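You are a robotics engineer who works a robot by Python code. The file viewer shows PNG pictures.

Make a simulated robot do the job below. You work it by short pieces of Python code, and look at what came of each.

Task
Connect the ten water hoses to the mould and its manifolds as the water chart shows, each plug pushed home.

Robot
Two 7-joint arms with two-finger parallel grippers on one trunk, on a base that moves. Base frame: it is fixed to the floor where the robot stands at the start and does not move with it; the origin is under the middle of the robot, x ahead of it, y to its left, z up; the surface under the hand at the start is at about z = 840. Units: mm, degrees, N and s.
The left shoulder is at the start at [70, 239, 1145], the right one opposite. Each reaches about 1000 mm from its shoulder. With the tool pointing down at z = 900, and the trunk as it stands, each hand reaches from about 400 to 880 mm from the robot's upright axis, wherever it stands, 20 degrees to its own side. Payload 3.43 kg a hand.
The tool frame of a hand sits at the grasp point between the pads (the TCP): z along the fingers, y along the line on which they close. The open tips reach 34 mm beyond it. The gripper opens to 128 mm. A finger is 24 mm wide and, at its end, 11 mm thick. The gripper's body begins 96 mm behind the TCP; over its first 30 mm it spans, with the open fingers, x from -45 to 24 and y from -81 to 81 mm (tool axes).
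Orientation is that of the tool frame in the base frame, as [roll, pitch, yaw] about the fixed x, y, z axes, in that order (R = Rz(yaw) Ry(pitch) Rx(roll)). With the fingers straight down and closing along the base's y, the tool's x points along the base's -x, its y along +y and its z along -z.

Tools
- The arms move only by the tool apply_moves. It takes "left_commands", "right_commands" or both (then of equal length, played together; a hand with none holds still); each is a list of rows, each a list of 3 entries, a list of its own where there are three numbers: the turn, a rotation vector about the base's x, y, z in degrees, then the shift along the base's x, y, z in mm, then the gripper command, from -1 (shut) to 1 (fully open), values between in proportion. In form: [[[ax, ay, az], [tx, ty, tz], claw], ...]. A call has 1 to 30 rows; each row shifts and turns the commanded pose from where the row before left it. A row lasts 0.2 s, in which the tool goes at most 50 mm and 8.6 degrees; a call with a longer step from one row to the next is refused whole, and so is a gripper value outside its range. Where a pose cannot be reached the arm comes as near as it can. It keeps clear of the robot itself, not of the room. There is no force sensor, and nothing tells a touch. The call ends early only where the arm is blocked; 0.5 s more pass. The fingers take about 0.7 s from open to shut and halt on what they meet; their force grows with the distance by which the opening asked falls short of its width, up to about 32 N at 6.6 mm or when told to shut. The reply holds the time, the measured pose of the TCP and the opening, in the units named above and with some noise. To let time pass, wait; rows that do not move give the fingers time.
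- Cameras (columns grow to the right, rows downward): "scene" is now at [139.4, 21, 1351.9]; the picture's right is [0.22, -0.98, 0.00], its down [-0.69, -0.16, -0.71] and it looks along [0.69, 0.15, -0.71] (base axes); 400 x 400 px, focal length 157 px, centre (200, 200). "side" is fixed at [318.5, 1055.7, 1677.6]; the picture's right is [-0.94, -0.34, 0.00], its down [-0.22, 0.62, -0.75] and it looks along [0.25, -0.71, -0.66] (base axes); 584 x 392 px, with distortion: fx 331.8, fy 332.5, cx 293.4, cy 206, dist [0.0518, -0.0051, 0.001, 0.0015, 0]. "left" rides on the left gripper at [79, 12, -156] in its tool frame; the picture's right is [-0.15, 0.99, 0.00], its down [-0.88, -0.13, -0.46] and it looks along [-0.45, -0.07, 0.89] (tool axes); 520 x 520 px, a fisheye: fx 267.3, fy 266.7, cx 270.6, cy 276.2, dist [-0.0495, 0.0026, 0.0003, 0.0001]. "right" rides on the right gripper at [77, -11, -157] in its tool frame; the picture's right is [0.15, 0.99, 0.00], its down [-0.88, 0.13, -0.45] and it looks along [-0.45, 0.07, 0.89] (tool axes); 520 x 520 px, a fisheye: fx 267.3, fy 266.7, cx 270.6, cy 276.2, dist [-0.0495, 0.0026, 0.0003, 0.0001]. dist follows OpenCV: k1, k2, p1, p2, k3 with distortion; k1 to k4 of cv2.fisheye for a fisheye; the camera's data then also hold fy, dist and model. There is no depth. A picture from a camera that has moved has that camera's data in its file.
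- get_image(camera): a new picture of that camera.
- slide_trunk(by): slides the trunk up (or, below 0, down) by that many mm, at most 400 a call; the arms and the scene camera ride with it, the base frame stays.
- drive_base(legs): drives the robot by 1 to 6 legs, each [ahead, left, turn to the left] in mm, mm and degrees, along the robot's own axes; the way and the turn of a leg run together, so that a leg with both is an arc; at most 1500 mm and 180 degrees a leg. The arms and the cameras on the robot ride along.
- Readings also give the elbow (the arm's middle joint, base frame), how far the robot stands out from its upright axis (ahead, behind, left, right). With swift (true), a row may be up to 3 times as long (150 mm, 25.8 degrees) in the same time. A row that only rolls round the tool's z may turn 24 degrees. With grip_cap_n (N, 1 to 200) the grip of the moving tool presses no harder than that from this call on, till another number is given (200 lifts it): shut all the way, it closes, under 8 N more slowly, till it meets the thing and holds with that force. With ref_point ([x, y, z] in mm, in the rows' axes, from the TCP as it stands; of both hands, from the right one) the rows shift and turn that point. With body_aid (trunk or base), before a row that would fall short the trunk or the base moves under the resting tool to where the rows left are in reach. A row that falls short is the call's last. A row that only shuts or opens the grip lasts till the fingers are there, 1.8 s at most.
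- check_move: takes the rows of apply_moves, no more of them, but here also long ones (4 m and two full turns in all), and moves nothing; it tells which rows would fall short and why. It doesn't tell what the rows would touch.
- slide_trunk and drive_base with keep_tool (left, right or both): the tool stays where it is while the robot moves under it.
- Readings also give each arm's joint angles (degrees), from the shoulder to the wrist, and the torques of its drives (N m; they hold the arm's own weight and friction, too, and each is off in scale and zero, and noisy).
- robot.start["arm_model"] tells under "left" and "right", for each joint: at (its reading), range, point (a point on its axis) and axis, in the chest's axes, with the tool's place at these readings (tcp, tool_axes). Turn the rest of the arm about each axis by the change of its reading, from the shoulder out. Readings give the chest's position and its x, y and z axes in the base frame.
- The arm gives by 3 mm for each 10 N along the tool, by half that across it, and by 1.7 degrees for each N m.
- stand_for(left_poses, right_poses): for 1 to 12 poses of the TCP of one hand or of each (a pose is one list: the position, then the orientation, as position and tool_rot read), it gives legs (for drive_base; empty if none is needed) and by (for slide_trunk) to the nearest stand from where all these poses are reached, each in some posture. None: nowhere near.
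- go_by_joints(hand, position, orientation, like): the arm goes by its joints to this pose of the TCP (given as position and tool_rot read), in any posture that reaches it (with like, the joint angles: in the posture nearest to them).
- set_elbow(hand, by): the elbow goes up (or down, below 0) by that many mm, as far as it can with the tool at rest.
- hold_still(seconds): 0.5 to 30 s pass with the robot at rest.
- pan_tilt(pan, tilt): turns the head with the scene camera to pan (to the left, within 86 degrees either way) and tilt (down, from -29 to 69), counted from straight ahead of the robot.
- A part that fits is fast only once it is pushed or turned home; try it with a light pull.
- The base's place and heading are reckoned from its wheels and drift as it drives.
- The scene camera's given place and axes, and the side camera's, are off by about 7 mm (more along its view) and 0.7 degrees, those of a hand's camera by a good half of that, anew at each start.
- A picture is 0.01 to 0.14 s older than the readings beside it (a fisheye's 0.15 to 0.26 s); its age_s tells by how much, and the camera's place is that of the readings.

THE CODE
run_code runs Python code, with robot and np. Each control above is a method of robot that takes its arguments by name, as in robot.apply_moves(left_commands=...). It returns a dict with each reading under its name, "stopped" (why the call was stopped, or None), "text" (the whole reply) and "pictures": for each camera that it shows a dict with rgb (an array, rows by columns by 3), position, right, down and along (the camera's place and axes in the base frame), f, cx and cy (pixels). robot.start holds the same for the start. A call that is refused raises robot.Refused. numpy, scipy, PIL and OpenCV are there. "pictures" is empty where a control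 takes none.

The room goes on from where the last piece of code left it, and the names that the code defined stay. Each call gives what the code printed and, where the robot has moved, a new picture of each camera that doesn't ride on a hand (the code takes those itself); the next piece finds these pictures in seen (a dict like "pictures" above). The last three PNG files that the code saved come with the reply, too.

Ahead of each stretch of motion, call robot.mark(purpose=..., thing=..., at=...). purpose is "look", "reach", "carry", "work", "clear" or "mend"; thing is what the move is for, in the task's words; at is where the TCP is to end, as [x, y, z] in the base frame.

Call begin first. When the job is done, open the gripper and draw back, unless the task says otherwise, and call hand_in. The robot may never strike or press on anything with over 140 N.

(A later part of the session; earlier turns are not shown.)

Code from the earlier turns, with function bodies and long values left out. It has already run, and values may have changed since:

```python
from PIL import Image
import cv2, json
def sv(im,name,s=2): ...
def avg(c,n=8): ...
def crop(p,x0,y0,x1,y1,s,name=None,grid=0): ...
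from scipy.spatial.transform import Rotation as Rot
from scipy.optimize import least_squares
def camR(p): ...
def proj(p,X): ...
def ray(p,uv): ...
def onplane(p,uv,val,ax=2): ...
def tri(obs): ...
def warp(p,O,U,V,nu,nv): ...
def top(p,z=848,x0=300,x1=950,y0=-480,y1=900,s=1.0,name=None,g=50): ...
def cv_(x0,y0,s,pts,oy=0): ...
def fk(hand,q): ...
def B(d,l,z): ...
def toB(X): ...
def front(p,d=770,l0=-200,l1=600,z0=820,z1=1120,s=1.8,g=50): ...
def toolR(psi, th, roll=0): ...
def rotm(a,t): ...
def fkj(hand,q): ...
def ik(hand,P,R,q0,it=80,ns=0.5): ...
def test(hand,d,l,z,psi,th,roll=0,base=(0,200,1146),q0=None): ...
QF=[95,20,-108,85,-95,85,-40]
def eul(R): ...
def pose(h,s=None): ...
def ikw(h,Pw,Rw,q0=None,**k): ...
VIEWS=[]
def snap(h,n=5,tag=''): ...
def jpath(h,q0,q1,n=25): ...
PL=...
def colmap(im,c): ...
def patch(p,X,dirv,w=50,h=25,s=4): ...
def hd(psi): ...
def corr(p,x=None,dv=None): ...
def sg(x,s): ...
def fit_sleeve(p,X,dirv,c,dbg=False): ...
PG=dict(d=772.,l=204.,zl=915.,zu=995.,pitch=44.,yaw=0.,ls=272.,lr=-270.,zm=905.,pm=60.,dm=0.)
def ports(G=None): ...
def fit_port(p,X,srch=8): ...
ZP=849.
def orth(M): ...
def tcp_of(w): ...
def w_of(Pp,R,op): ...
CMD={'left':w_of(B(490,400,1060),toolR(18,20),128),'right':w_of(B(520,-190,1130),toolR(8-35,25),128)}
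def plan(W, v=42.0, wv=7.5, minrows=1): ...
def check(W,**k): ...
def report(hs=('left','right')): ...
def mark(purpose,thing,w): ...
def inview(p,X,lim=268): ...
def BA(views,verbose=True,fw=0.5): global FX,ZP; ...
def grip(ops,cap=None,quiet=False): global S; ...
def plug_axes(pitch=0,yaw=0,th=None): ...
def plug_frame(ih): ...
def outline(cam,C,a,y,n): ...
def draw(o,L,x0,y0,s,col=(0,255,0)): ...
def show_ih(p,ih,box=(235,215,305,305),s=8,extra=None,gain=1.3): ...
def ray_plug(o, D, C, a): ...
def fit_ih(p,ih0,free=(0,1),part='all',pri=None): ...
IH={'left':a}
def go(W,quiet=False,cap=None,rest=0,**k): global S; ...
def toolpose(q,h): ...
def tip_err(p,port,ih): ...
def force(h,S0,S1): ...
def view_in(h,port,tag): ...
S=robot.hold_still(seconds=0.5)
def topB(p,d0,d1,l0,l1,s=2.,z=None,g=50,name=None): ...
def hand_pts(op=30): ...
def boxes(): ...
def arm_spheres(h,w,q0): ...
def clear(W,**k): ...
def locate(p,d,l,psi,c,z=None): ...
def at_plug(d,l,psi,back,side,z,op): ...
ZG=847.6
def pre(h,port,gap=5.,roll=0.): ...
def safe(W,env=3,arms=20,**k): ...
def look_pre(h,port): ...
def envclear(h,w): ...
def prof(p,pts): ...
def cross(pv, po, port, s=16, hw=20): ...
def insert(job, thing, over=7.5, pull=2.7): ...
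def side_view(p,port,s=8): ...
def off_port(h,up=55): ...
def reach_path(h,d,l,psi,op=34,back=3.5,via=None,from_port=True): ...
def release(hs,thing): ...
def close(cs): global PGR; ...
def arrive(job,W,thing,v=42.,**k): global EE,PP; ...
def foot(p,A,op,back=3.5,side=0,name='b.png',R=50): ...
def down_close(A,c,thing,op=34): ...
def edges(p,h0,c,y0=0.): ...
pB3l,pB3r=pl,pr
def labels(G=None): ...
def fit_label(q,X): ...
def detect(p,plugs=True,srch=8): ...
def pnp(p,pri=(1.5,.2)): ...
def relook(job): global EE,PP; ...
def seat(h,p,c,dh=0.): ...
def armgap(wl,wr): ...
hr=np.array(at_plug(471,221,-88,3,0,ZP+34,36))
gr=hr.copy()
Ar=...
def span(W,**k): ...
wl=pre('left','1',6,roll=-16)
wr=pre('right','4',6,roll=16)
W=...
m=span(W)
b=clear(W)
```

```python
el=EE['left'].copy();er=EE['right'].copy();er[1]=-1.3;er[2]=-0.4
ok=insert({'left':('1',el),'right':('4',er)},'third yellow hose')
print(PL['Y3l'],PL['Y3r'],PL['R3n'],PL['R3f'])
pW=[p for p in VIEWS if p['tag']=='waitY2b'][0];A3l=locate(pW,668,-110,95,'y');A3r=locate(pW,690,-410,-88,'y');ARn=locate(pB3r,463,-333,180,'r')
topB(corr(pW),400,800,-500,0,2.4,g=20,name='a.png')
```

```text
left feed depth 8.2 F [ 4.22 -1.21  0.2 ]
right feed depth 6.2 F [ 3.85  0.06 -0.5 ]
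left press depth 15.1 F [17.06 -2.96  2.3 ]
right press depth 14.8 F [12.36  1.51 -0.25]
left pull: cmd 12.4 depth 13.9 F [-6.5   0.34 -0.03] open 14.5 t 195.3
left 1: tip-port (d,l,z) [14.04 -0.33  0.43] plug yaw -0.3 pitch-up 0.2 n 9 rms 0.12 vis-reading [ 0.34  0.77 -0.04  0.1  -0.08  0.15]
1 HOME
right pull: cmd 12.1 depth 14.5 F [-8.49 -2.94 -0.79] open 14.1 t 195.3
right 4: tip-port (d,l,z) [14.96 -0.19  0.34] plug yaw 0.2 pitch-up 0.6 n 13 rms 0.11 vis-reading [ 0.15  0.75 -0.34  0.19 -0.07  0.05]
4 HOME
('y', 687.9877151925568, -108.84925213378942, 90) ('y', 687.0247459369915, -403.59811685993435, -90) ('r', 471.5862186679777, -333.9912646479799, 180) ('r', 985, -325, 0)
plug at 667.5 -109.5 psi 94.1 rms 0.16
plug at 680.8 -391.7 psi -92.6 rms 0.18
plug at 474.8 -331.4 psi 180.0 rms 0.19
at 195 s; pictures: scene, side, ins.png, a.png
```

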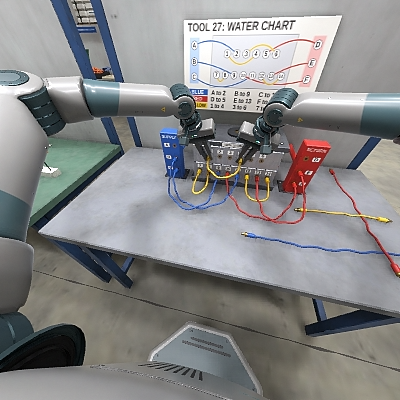

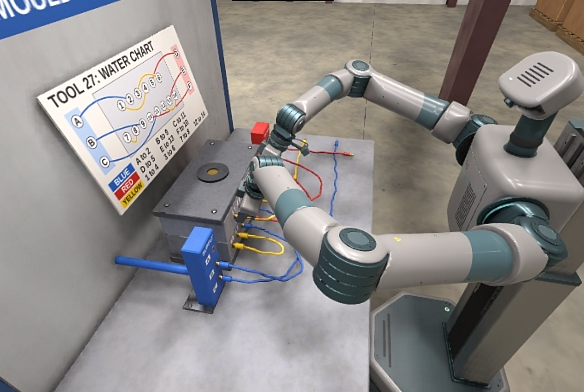

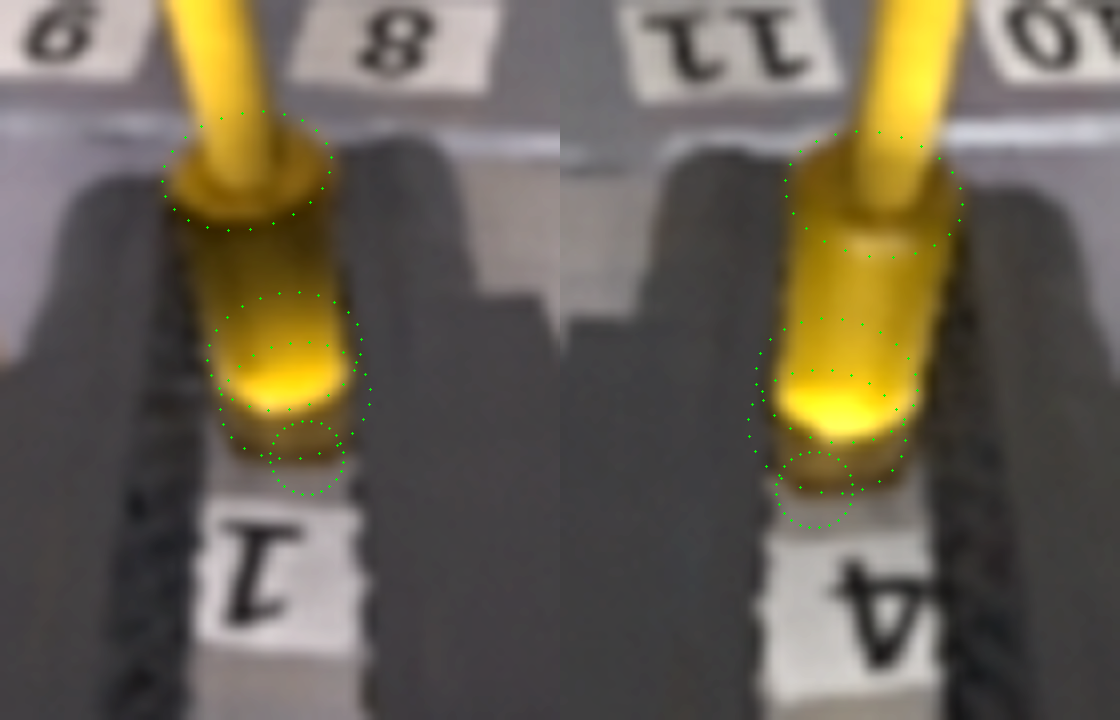

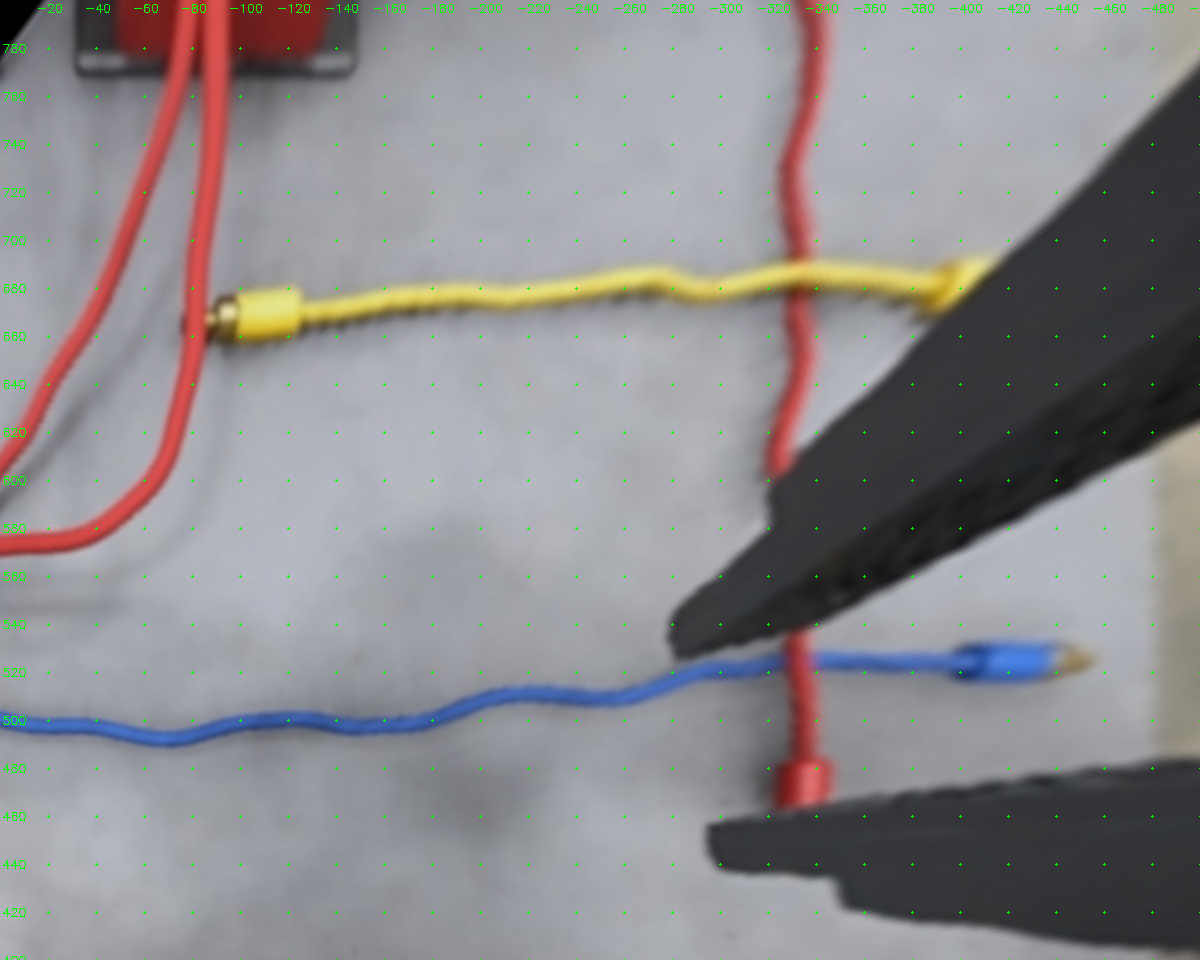

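```python
L3=[('Y3l','left',668,-110,850,94,25,0),('Y3lroll','left',668,-115,880,94,23,-35),('Y3r','right',685,-405,850,-92,25,0),('p3','left',760,222,994,0,25,-16),('p6','right',760,90,994,0,25,16),('R3n','left',474,-332,850,180,25,0),('R3nup','left',474,-332,900,180,25,0),('p5','left',760,134,994,0,25,0),('R3f','right',830,-300,850,-40,25,0),('D','right',760,-70,1024,0,25,0),('B2l','left',497,102,850,90,25,0),('B2r','right',524,-417,850,-90,25,0),('A','left',760,471,1024,0,25,0),('p2','right',760,266,994,0,25,5)]
for base in((0,-70,1146),(0,-100,1146),(0,-130,1146),(0,-160,1146),(30,-130,1146),(0,100,1146),(0,150,1146)):
    s=''
    for nm,h,d_,l_,z_,psi_,th_,ro in L3:
        q,e,m,pts=test(h,d_,l_,z_,psi_,th_,ro,base=base,q0=QF);s+=f'{nm}:{m:.0f}/{q[3]:.0f} ' if e<1 else f'{nm}:X '
    print(base,s)
print(S['robot x, y, heading'],S['chest position'])
```

```text
(0, -70, 1146) Y3l:10/48 Y3lroll:15/83 Y3r:23/81 p3:35/88 p6:22/67 R3n:1/50 R3nup:1/51 p5:40/90 R3f:37/64 D:34/77 B2l:24/116 B2r:20/117 A:5/70 p2:X 
(0, -100, 1146) Y3l:15/55 Y3lroll:19/88 Y3r:22/81 p3:31/86 p6:18/62 R3n:6/58 R3nup:6/59 p5:40/91 R3f:37/62 D:30/74 B2l:23/118 B2r:21/117 A:0/65 p2:X 
(0, -130, 1146) Y3l:19/61 Y3lroll:22/92 Y3r:22/80 p3:27/84 p6:13/56 R3n:11/65 R3nup:11/65 p5:40/90 R3f:36/60 D:26/70 B2l:23/119 B2r:21/116 A:X p2:X 
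(0, -160, 1146) Y3l:20/65 Y3lroll:24/96 Y3r:22/79 p3:22/82 p6:8/49 R3n:15/71 R3nup:15/71 p5:40/90 R3f:33/58 D:22/66 B2l:22/121 B2r:22/115 A:X p2:X 
(30, -130, 1146) Y3l:20/69 Y3lroll:22/98 Y3r:22/88 p3:30/91 p6:16/65 R3n:12/72 R3nup:12/72 p5:39/97 R3f:35/70 D:28/78 B2l:19/125 B2r:21/122 A:X p2:X 
(0, 100, 1146) Y3l:X Y3lroll:X Y3r:24/77 p3:48/90 p6:44/85 R3n:X R3nup:X p5:39/82 R3f:42/64 D:38/88 B2l:22/98 B2r:19/112 A:29/86 p2:15/57 
(0, 150, 1146) Y3l:X Y3lroll:X Y3r:26/73 p3:48/89 p6:48/88 R3n:X R3nup:X p5:33/77 R3f:44/61 D:38/89 B2l:16/90 B2r:20/108 A:35/88 p2:22/66 
[-20.7, 198.4, 7.5] [-19.6, 198.8, 1144.0]
at 195 s; pictures: none, as the robot has not moved
```

```python
def drive(leg,thing,at):
    global S
    S0=S;robot.mark(purpose='reach',thing=thing,at=at);S=robot.drive_base(legs=[leg])
    if S['stopped']: print('STOPPED',S['stopped'])
    (x0,y0,a0),(x1,y1,a1)=S0['robot x, y, heading'],S['robot x, y, heading'];print(S['robot x, y, heading'],'t',S['time'])
    Rz=Rot.from_euler('z',a1-a0,degrees=True).as_matrix()
    for h in CMD:
        g=Rz@(B(*CMD[h][:3])-[x0,y0,0])+[x1,y1,0];CMD[h][:3]=toB(g);CMD[h][3]+=a1-a0
    report()
CMD['left'][6]=CMD['right'][6]=28
w0=off_port('left');w0[1]+=15;w1=off_port('right');w1[1]-=15
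W={'left':[w0,[650,280,1060,25,25,-8,34],[610,230,1040,55,25,0,34]],'right':[w1,[660,30,1065,-25,25,8,34],[640,-150,1040,-55,25,0,34]]}
if safe(W):
    release(['left','right'],'third yellow hose, plugs in 1 and 4')
    mark('reach','fourth yellow hose',W['left'][-1]);go(W)
    drive([13,-334,0],'fourth yellow hose',tcp_of(np.array([668,-115,848,94,25,0,0]))[0].tolist())
```

```text
N 12 {'left jointmargin': (23.2, 12), 'left mould': (10.6, 0), 'left top': (14.7, 1), 'right jointmargin': (20.7, 12), 'right mould': (12.2, 0), 'right top': (16.7, 1), 'arms': (69.7, 0)}
12 rows: every row is in reach
t 200.8 rows 12
left cmd [ 610.  230. 1040.   55.   25.    0.   34.] meas-cmd [-0.19 -0.91  1.1  -0.24  0.2  -0.09] open 33.4 q [ 124.    6. -113.   94.  -75.   89.  -46.]
right cmd [ 640. -150. 1040.  -55.   25.    0.   34.] meas-cmd [ 0.36  0.2   1.87  0.22  0.   -0.18] open 33.1 q [ 123.   44. -115.  105.  -91.   92.  -70.]
[35.0, -135.5, 7.8] t 203.5
left cmd [ 618.62 -105.26 1040.     55.3    25.      0.     34.  ] meas-cmd [ 4.78 -4.49  0.2  -0.46  0.2   0.09] open 33.4 q [ 124.    6. -113.   94.  -75.   89.  -46.]
right cmd [ 650.61 -485.1  1040.    -54.7    25.      0.     34.  ] meas-cmd [ 1.6  -6.06  0.45 -0.28 -0.1  -0.18] open 33.1 q [ 123.   44. -115.  105.  -92.   92.  -70.]
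at 204 s; pictures: scene, side
```

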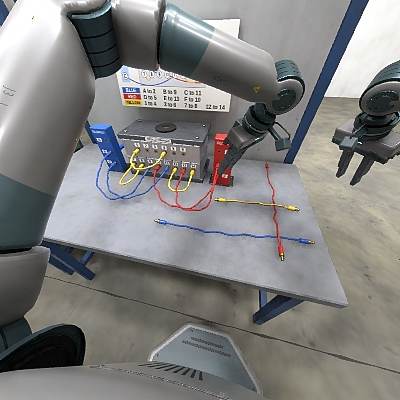

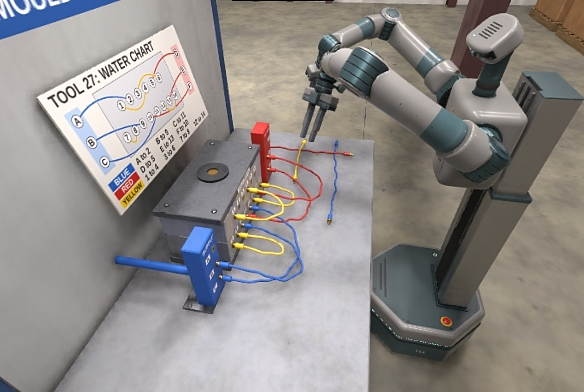

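```python
S=robot.hold_still(seconds=0.5);report();print(S['robot x, y, heading'])
pl=snap('left',4,'stand2');pr=snap('right',4,'stand2')
for p in(pl,pr): detect(p,False,srch=12);print(list(p['obs']))
def register(views,apply=True):
    def res(x):
        G=dict(PG);G['d']+=x[0];G['l']+=x[1];G['yaw']+=x[2];X={**ports(G),**labels(G)};r=[x[:3]/[15,15,0.5]]
        for i,p in enumerate(views):
            dv=x[3+6*i:9+6*i];ks=[k for k in p['obs'] if k in X];r.append(dv/np.repeat([.8,.12],3))
            if ks: r.append(((proj(corr(p,None,dv),[X[k] for k in ks])-np.array([p['obs'][k] for k in ks]))/.35).ravel())
        return np.concatenate(r)
    r=least_squares(res,np.zeros(3+6*len(views)),loss='soft_l1');sd=np.sqrt(np.diag(np.linalg.inv(r.jac.T@r.jac)))[:3]
    print('shift',r.x[:3],'sd',sd,'rms',np.sqrt(np.mean(r.fun**2)).round(2))
    if apply: PG['d']+=r.x[0];PG['l']+=r.x[1];PG['yaw']+=r.x[2]
    return r.x[:3]
register([pl,pr],False)
Image.fromarray(np.hstack([cv2.resize(p['rgb'],None,fx=1.45,fy=1.45,interpolation=cv2.INTER_CUBIC) for p in(pl,pr)])).save('a.png')
Image.fromarray(front(corr(pl),d=776,l0=-150,l1=420,s=2.4)).save('b.png')
```

```text
left cmd [ 618.62 -105.26 1040.     55.3    25.      0.     34.  ] meas-cmd [ 5.11 -4.4   0.88 -0.5   0.1   0.  ] open 33.4 q [ 124.    6. -113.   94.  -75.   89.  -46.]
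right cmd [ 650.61 -485.1  1040.    -54.7    25.      0.     34.  ] meas-cmd [ 1.87 -3.98  1.07 -0.24  0.   -0.09] open 33.1 q [ 123.   44. -115.  105.  -92.   92.  -70.]
[35.0, -135.5, 7.8]
['LE', 'LD']
[]
shift [ 2.14 -1.98  0.01] sd [2.93 1.3  0.49] rms 0.21
at 204 s; pictures: scene, side, a.png, b.png
```

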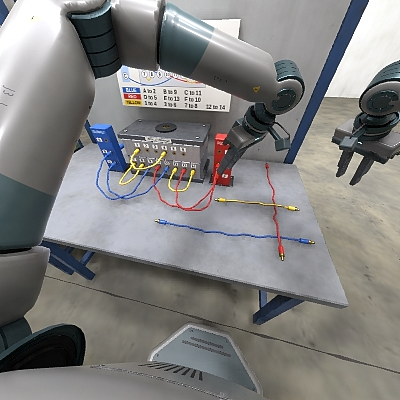

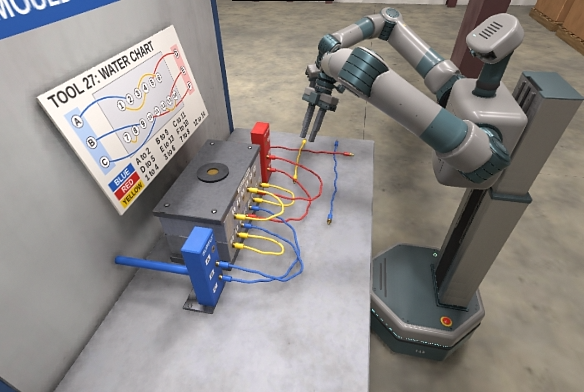

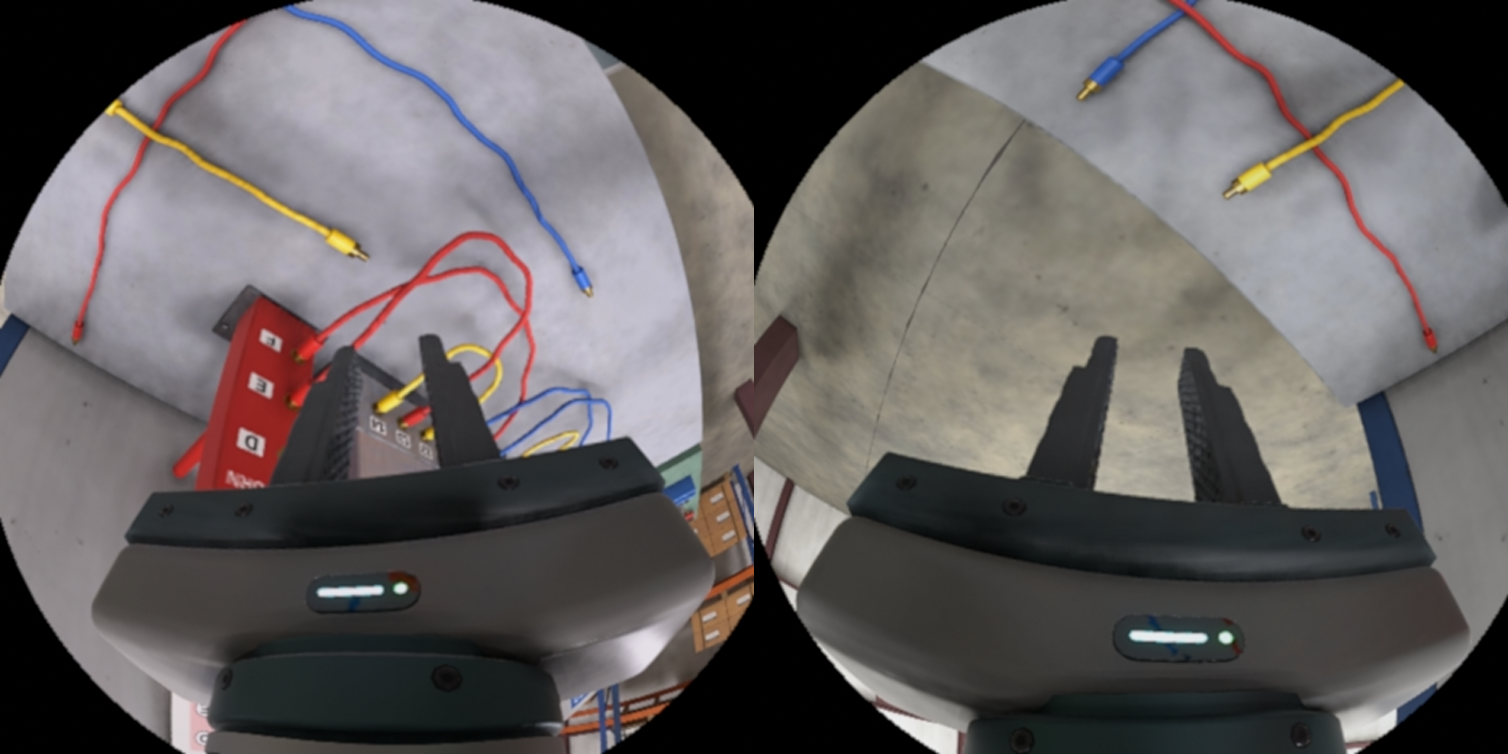

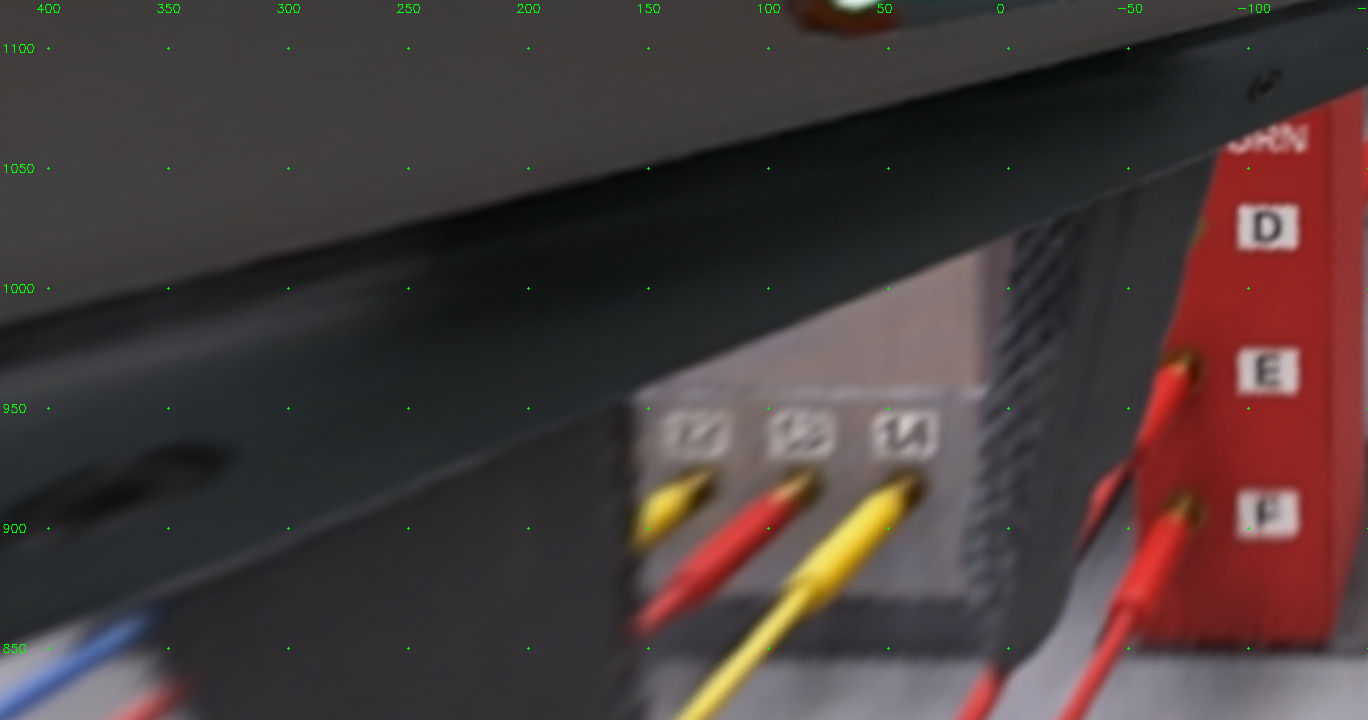

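```python
def resync():
    for h in CMD:
        w=w_of(*pose(h),0);CMD[h][0]=w[0]+0.2;CMD[h][1]=w[1]+0.4;CMD[h][3]+=((w[3]-CMD[h][3]+180)%360-180)+(0.15 if h=='left' else -0.1)
resync();PG['d']+=2;PG['l']-=2
Al=locate(pl,669,-112,94,'y');Ar=locate(pr,686,-407,-92,'y')
gl=np.array(at_plug(*Al,4.5,0,ZG,32));hl=gl.copy();hl[2]+=45
W={'left':[[655,-122,985,82,25,0,32],hl,gl],'right':[[660,-500,1010,-70,25,0,34],[670,-505,975,-84,25,0,34],[673,-505,965,-86,25,0,34]]}
if safe(W):
    mark('reach','fourth yellow hose, left plug',gl);go(W,quiet=True);close({'left':'y'})
```

```text
plug at 671.2 -110.4 psi 95.0 rms 0.11
plug at 682.7 -404.3 psi -92.4 rms 0.15
N 9 {'left jointmargin': (20.0, 6), 'right jointmargin': (18.9, 7), 'arms': (46.8, 4)}
9 rows: every row is in reach
t 207.8
left cmd [ 671.61 -114.88  847.6    95.03   25.      0.      0.  ] meas-cmd [-2.1   0.3   0.73 -0.46  0.4  -0.27] open 14.1 q [ 103.   -5. -124.   68.  -72.   88.  -21.]
left seat [ 2.98  0.31 -0.62  0.    0.  ]
at 208 s; pictures: scene, side, seat.png
```

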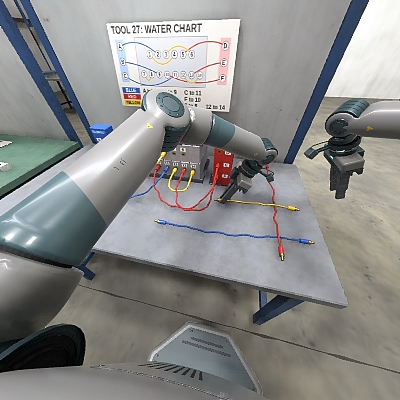

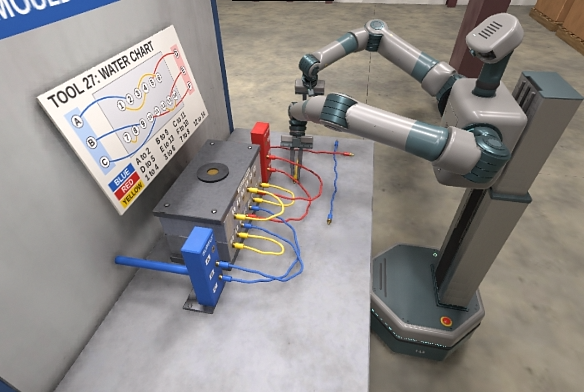

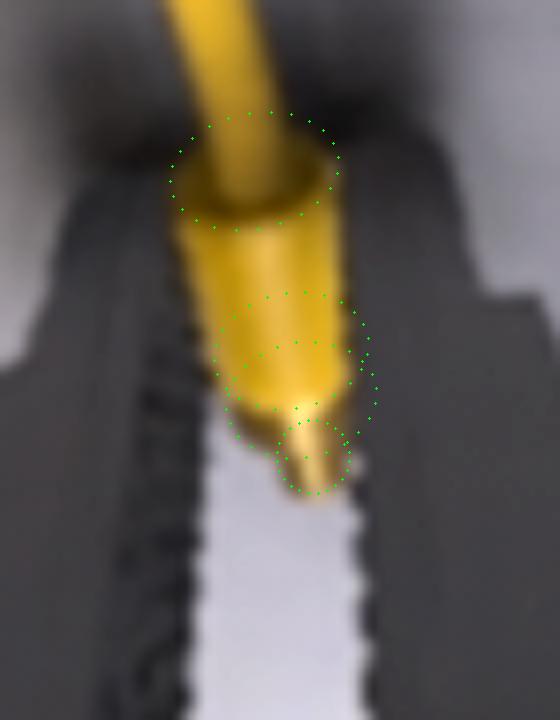

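```python
hr=np.array(at_plug(*Ar,4.5,0,ZP+32,38));gr=hr.copy();gr[2]=ZG
wl=CMD['left'].copy();wl[2]=876;wl[4]=22;wl[5]=-38;wl[3]=93;wl1=wl.copy();wl1[2]=872;wl1[5]=-24;wl1[4]=23
W={'left':[wl1,wl],'right':[[680,-460,925,-90,25,0,38],hr]}
if safe({'left':W['left']+[wl],'right':W['right']+[gr]}):
    mark('reach','fourth yellow hose, right plug',gr);go(W,rest=2)
    pr=snap('right',4,'hovY3r');Ar=locate(pr,*Ar,'y');foot(pr,Ar,34,name='a.png',R=45);sv(pr['rgb'],'b.png',1.5)
```

```text
N 8 {'left jointmargin': (19.6, 0), 'right jointmargin': (19.4, 1), 'arms': (35.5, 8)}
8 rows: every row is in reach
t 210.5 rows 9
left cmd [ 671.61 -114.88  876.     93.     22.    -38.      0.  ] meas-cmd [-1.08 -1.1   0.53 -0.38  0.58 -0.06] open 14.1 q [ 113.   -5. -129.  101. -104.   80.   26.]
right cmd [ 682.91 -399.85  879.57  -92.38   25.      0.     38.  ] meas-cmd [-1.88 -2.36 -0.72  0.04 -0.1  -0.09] open 37.6 q [ 105.   25. -118.   87.  -88.   92.  -30.]
plug at 678.3 -401.6 psi -88.4 rms 0.08
at 210 s; pictures: scene, side, a.png, b.png
```

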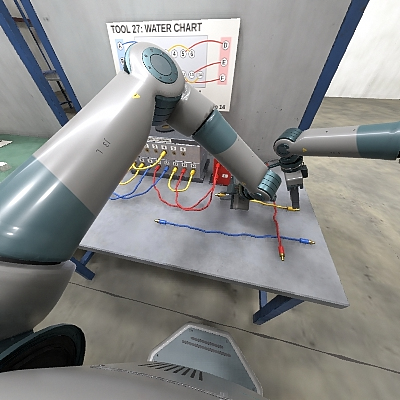

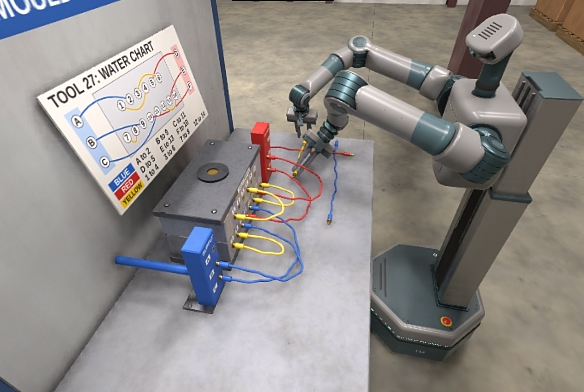

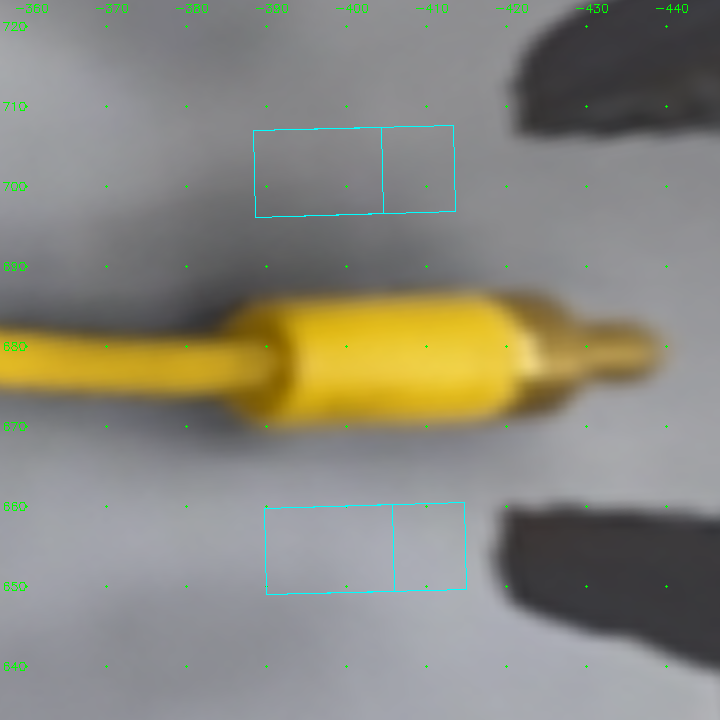

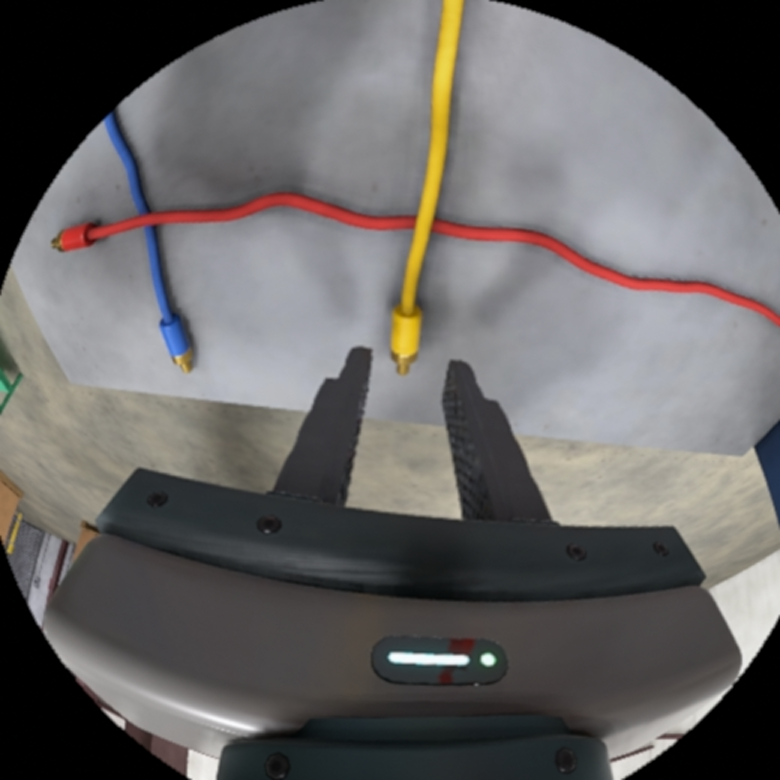

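```python
for h in CMD: CMD[h][:2]-=1.0
down_close({'right':Ar},'y','fourth yellow hose, right plug')
wl=pre('left','3',9,roll=-16);wr=pre('right','6',9,roll=16)
W={'left':[[668,-130,940,88,14,-36,0],[640,-20,1045,60,8,-24,0],[650,190,1050,22,18,-17,0],[703,219,1022,3,25,-16,0],wl],
   'right':[[680,-403,925,-76,14,6,0],[645,-255,1045,-35,14,22,0],[650,10,1050,-8,22,22,0],[703,82,1022,-2,25,16,0],wr]}
m=span(W);b=clear(W)
if m<269 and b['arms'][0]>24 and 0<IH['right'][0]<8: arrive({'left':'3','right':'6'},W,'fourth yellow hose')
```

```text
t 212.3
right cmd [ 678.18 -396.64  847.6   -88.36   25.      0.      0.  ] meas-cmd [ 0.76 -1.14  1.13 -0.25 -0.2  -0.45] open 14.8 q [ 102.   25. -118.   88.  -91.   89.  -32.]
right seat [ 2.68 -0.04  0.16  0.    0.  ]
hose span [263. 261. 257. 256. 256. 255. 253. 250. 247. 244. 242. 241. 240. 238. 234. 226. 214. 203. 194. 192. 192.]
N 20 {'left jointmargin': (21.1, 0), 'right jointmargin': (15.4, 20), 'arms': (29.3, 0)}
N 20 {'left jointmargin': (21.1, 0), 'right jointmargin': (15.4, 20), 'arms': (29.3, 0)}
20 rows: every row is in reach
t 217.7 rows 22
left cmd [731.1  220.33 994.62  -0.    25.   -16.     0.  ] meas-cmd [-0.85  0.02 -0.05 -0.27  0.1  -0.49] open 14.1 q [ 118.   58. -117.   95.  -78.   56. -142.]
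right cmd [731.27  88.54 993.8   -0.    25.    16.     0.  ] meas-cmd [-0.31 -1.43  0.06  0.02  0.   -0.24] open 14.8 q [ 106.   -7. -100.   69.  -93.   64.  -97.]
left 3: tip-port (d,l,z) [-8.75  1.01  0.03] plug yaw -0.1 pitch-up 0.0 n 7 rms 0.08 vis-reading [ 1.1   1.03  0.06  0.21 -0.07  0.09]
['5', 'L5', 'L6', 'L7', 'L9', 'L13', 'LC']
right 6: tip-port (d,l,z) [-8.32 -1.17 -1.1 ] plug yaw 0.1 pitch-up 0.0 n 7 rms 0.14 vis-reading [ 0.99  0.19 -1.18  0.1   0.04 -0.06]
['3', 'L2', 'L3', 'L4', 'L14', 'LE', 'LD']
at 218 s; pictures: scene, side, a.png, b.png, c.png
```

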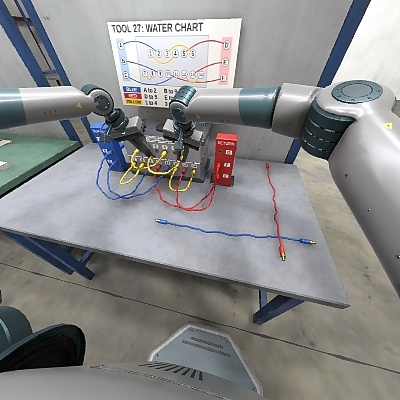

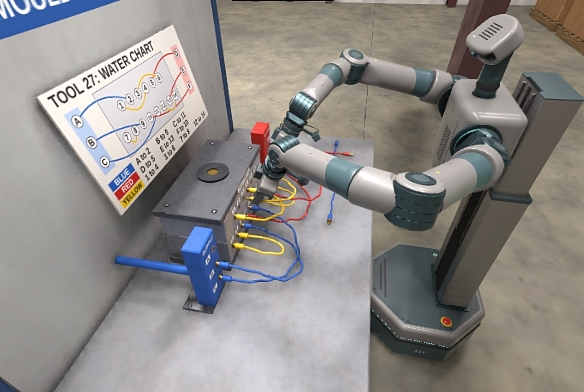

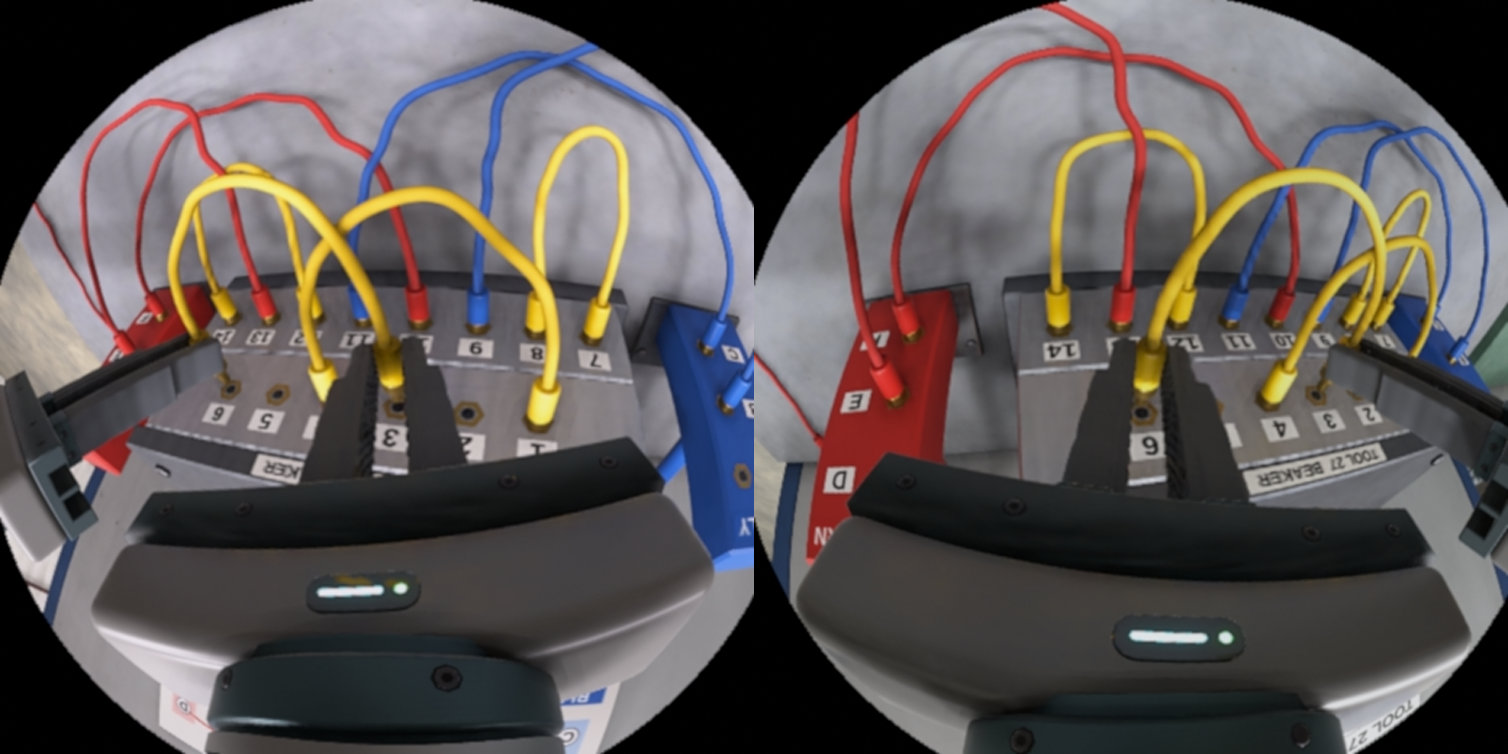

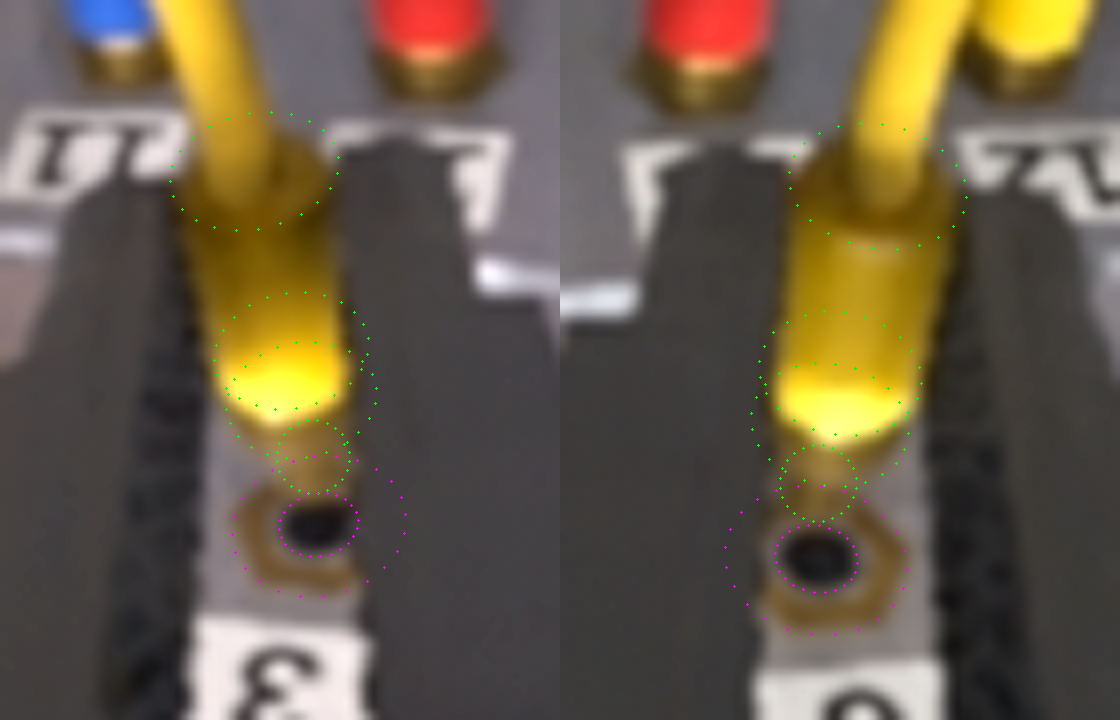

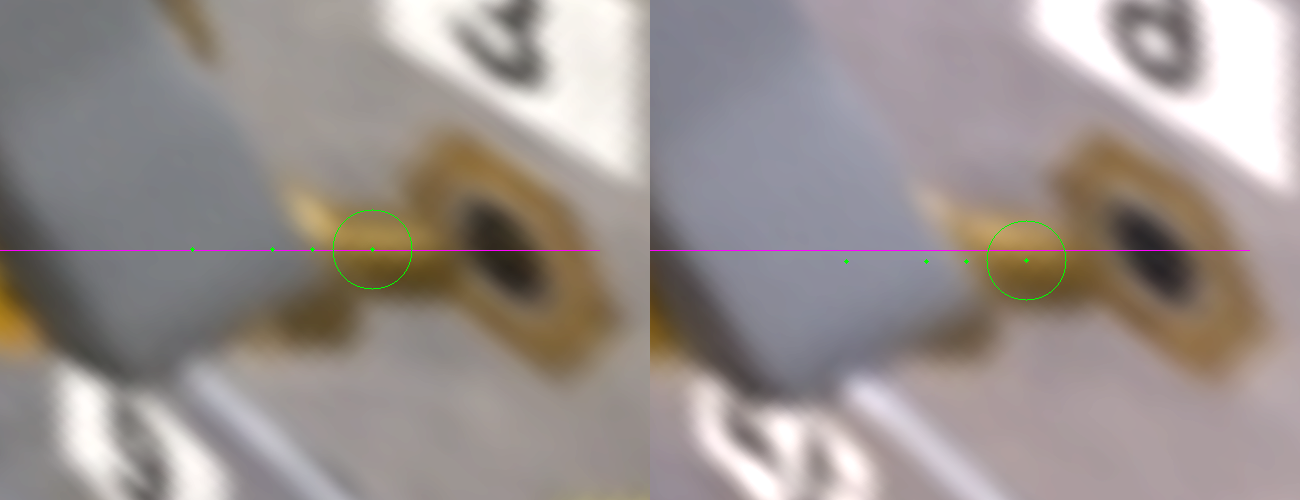

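```python
register([PP['left'],PP['right']])
ok=insert({'left':('3',np.array([-7.7,0.8,-0.6])),'right':('6',np.array([-7.7,-1.0,-1.2]))},'fourth yellow hose')
pS=snap('scene',4);topB(corr(pS),330,1050,-500,300,1.3,name='a.png',g=50)
pY=[p for p in VIEWS if p['tag']=='hovY3r'][0];An=locate(pY,474,-332,180,'r')
```

```text
shift [-0.13 -0.52 -0.05] sd [0.74 0.86 0.13] rms 0.47
left feed depth 7.8 F [ 4.38 -1.64 -0.94]
right feed depth 7.6 F [ 5.55  2.82 -0.71]
left press depth 15.4 F [14.97 -1.69  2.24]
right press depth 15.8 F [17.53  5.56  1.03]
left pull: cmd 12.7 depth 15.6 F [-2.07 -2.65  1.87] open 14.0 t 221.4
left 3: tip-port (d,l,z) [13.45  0.34  0.35] plug yaw 0.1 pitch-up 0.1 n 8 rms 0.08 vis-reading [-0.09 -1.    0.49  0.02 -0.06 -0.01]
3 CHECK
right pull: cmd 12.8 depth 14.2 F [ 2.97  1.71 -1.71] open 14.8 t 221.4
right 6: tip-port (d,l,z) [13.34  0.32  0.65] plug yaw 0.1 pitch-up -0.2 n 7 rms 0.09 vis-reading [ 0.54 -0.41 -0.69  0.07 -0.06 -0.15]
6 CHECK
plug at 468.4 -333.5 psi 180.1 rms 0.09
at 221 s; pictures: scene, side, ins.png, a.png
```

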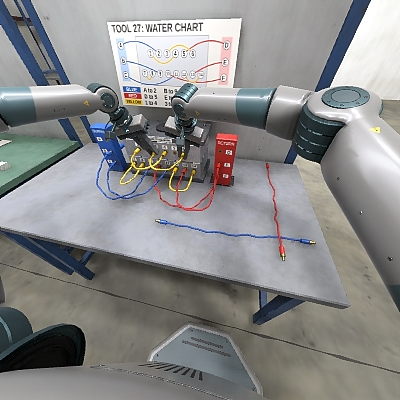

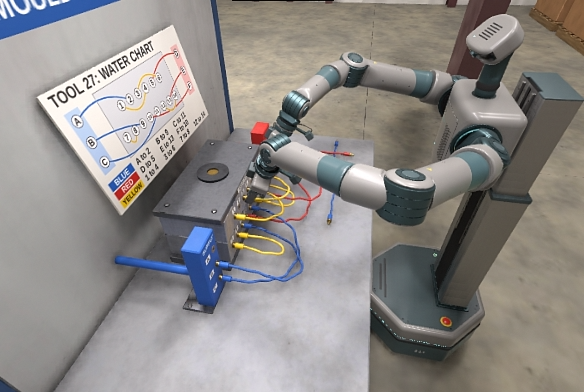

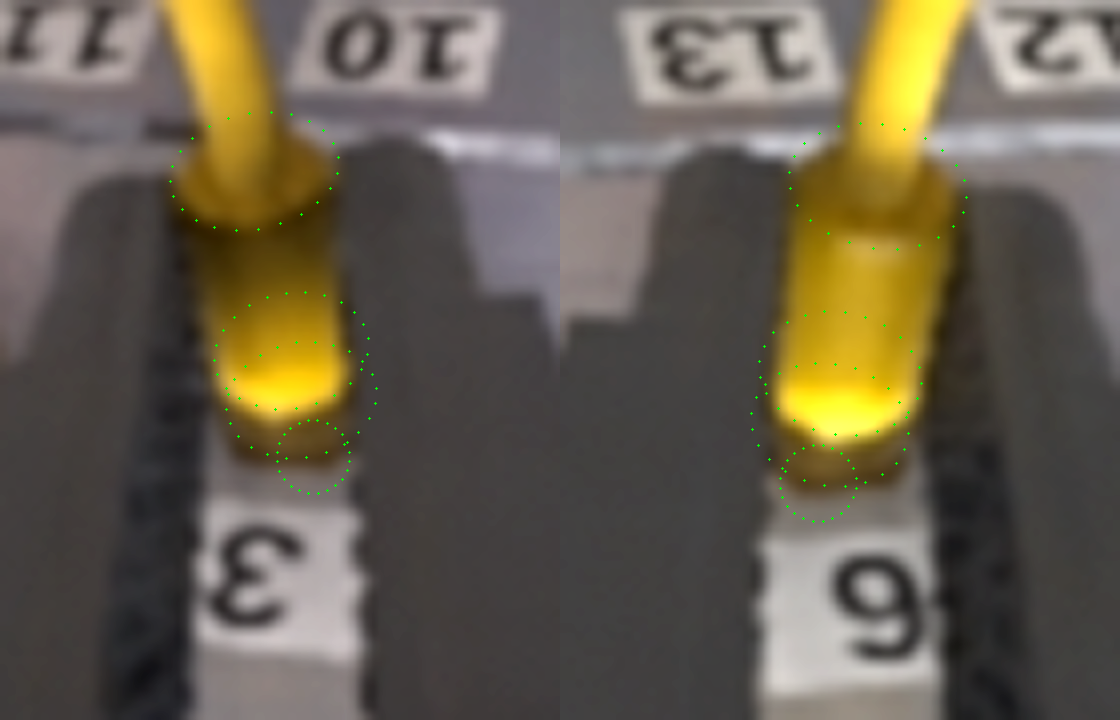

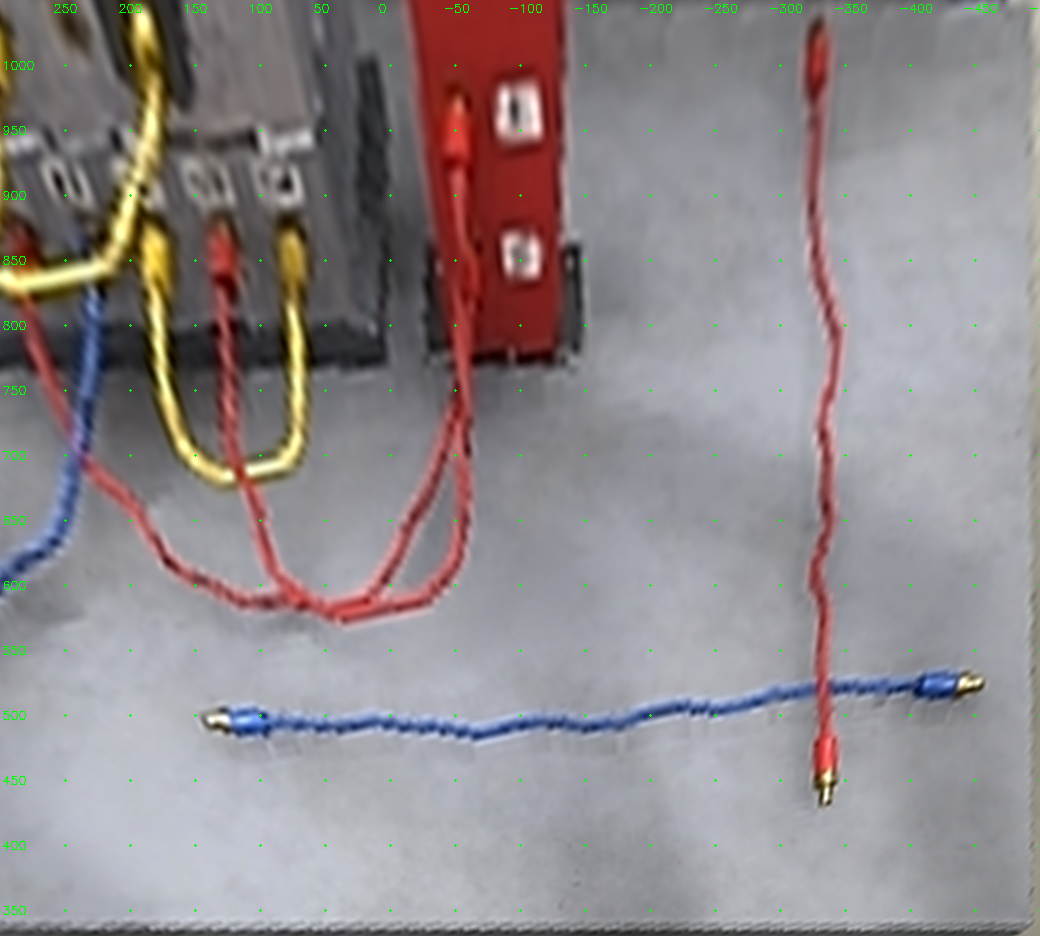

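```python
S0=S
W={h:[CMD[h]-np.array([2.8,0,0,0,0,0,0])] for h in CMD}
mark('work','yellow hose 3-6, light pull on both plugs',W['left'][0])
go(W,v=4,rest=2,quiet=True)
ims=[]
for h,port in (('left','3'),('right','6')):
    print(h,'F',force(h,S0,S)[0],'open',S[h+'_opening'])
    p2,e2=view_in(h,port,'pull');ims.append(show_ih(p2,IH[h]))
Image.fromarray(np.hstack(ims)).save('ins.png');report()
```

```text
left F [-7.67  1.02 -0.36] open 14.1
left 3: tip-port (d,l,z) [13.14  0.46  0.47] plug yaw 0.3 pitch-up 0.7 n 8 rms 0.07 vis-reading [ 1.22 -0.74 -0.32  0.04  0.16  0.14]
right F [-9.99 -3.09 -0.2 ] open 14.8
right 6: tip-port (d,l,z) [13.32  0.22  0.62] plug yaw 0.1 pitch-up 0.5 n 7 rms 0.09 vis-reading [ 0.61 -0.48 -0.81  0.22  0.15 -0.12]
left cmd [748.73 219.53 995.22  -0.    25.   -16.     0.  ] meas-cmd [ 3.17  1.3  -0.29  0.03  0.6  -0.33] open 14.1 q [ 116.   56. -116.   92.  -78.   56. -143.]
right cmd [748.97  89.54 995.    -0.    25.    16.     0.  ] meas-cmd [ 3.78 -0.87 -0.07 -0.01  0.33 -0.09] open 14.8 q [ 105.   -8. -100.   64.  -93.   64. -101.]
at 222 s; pictures: scene, side, ins.png
```

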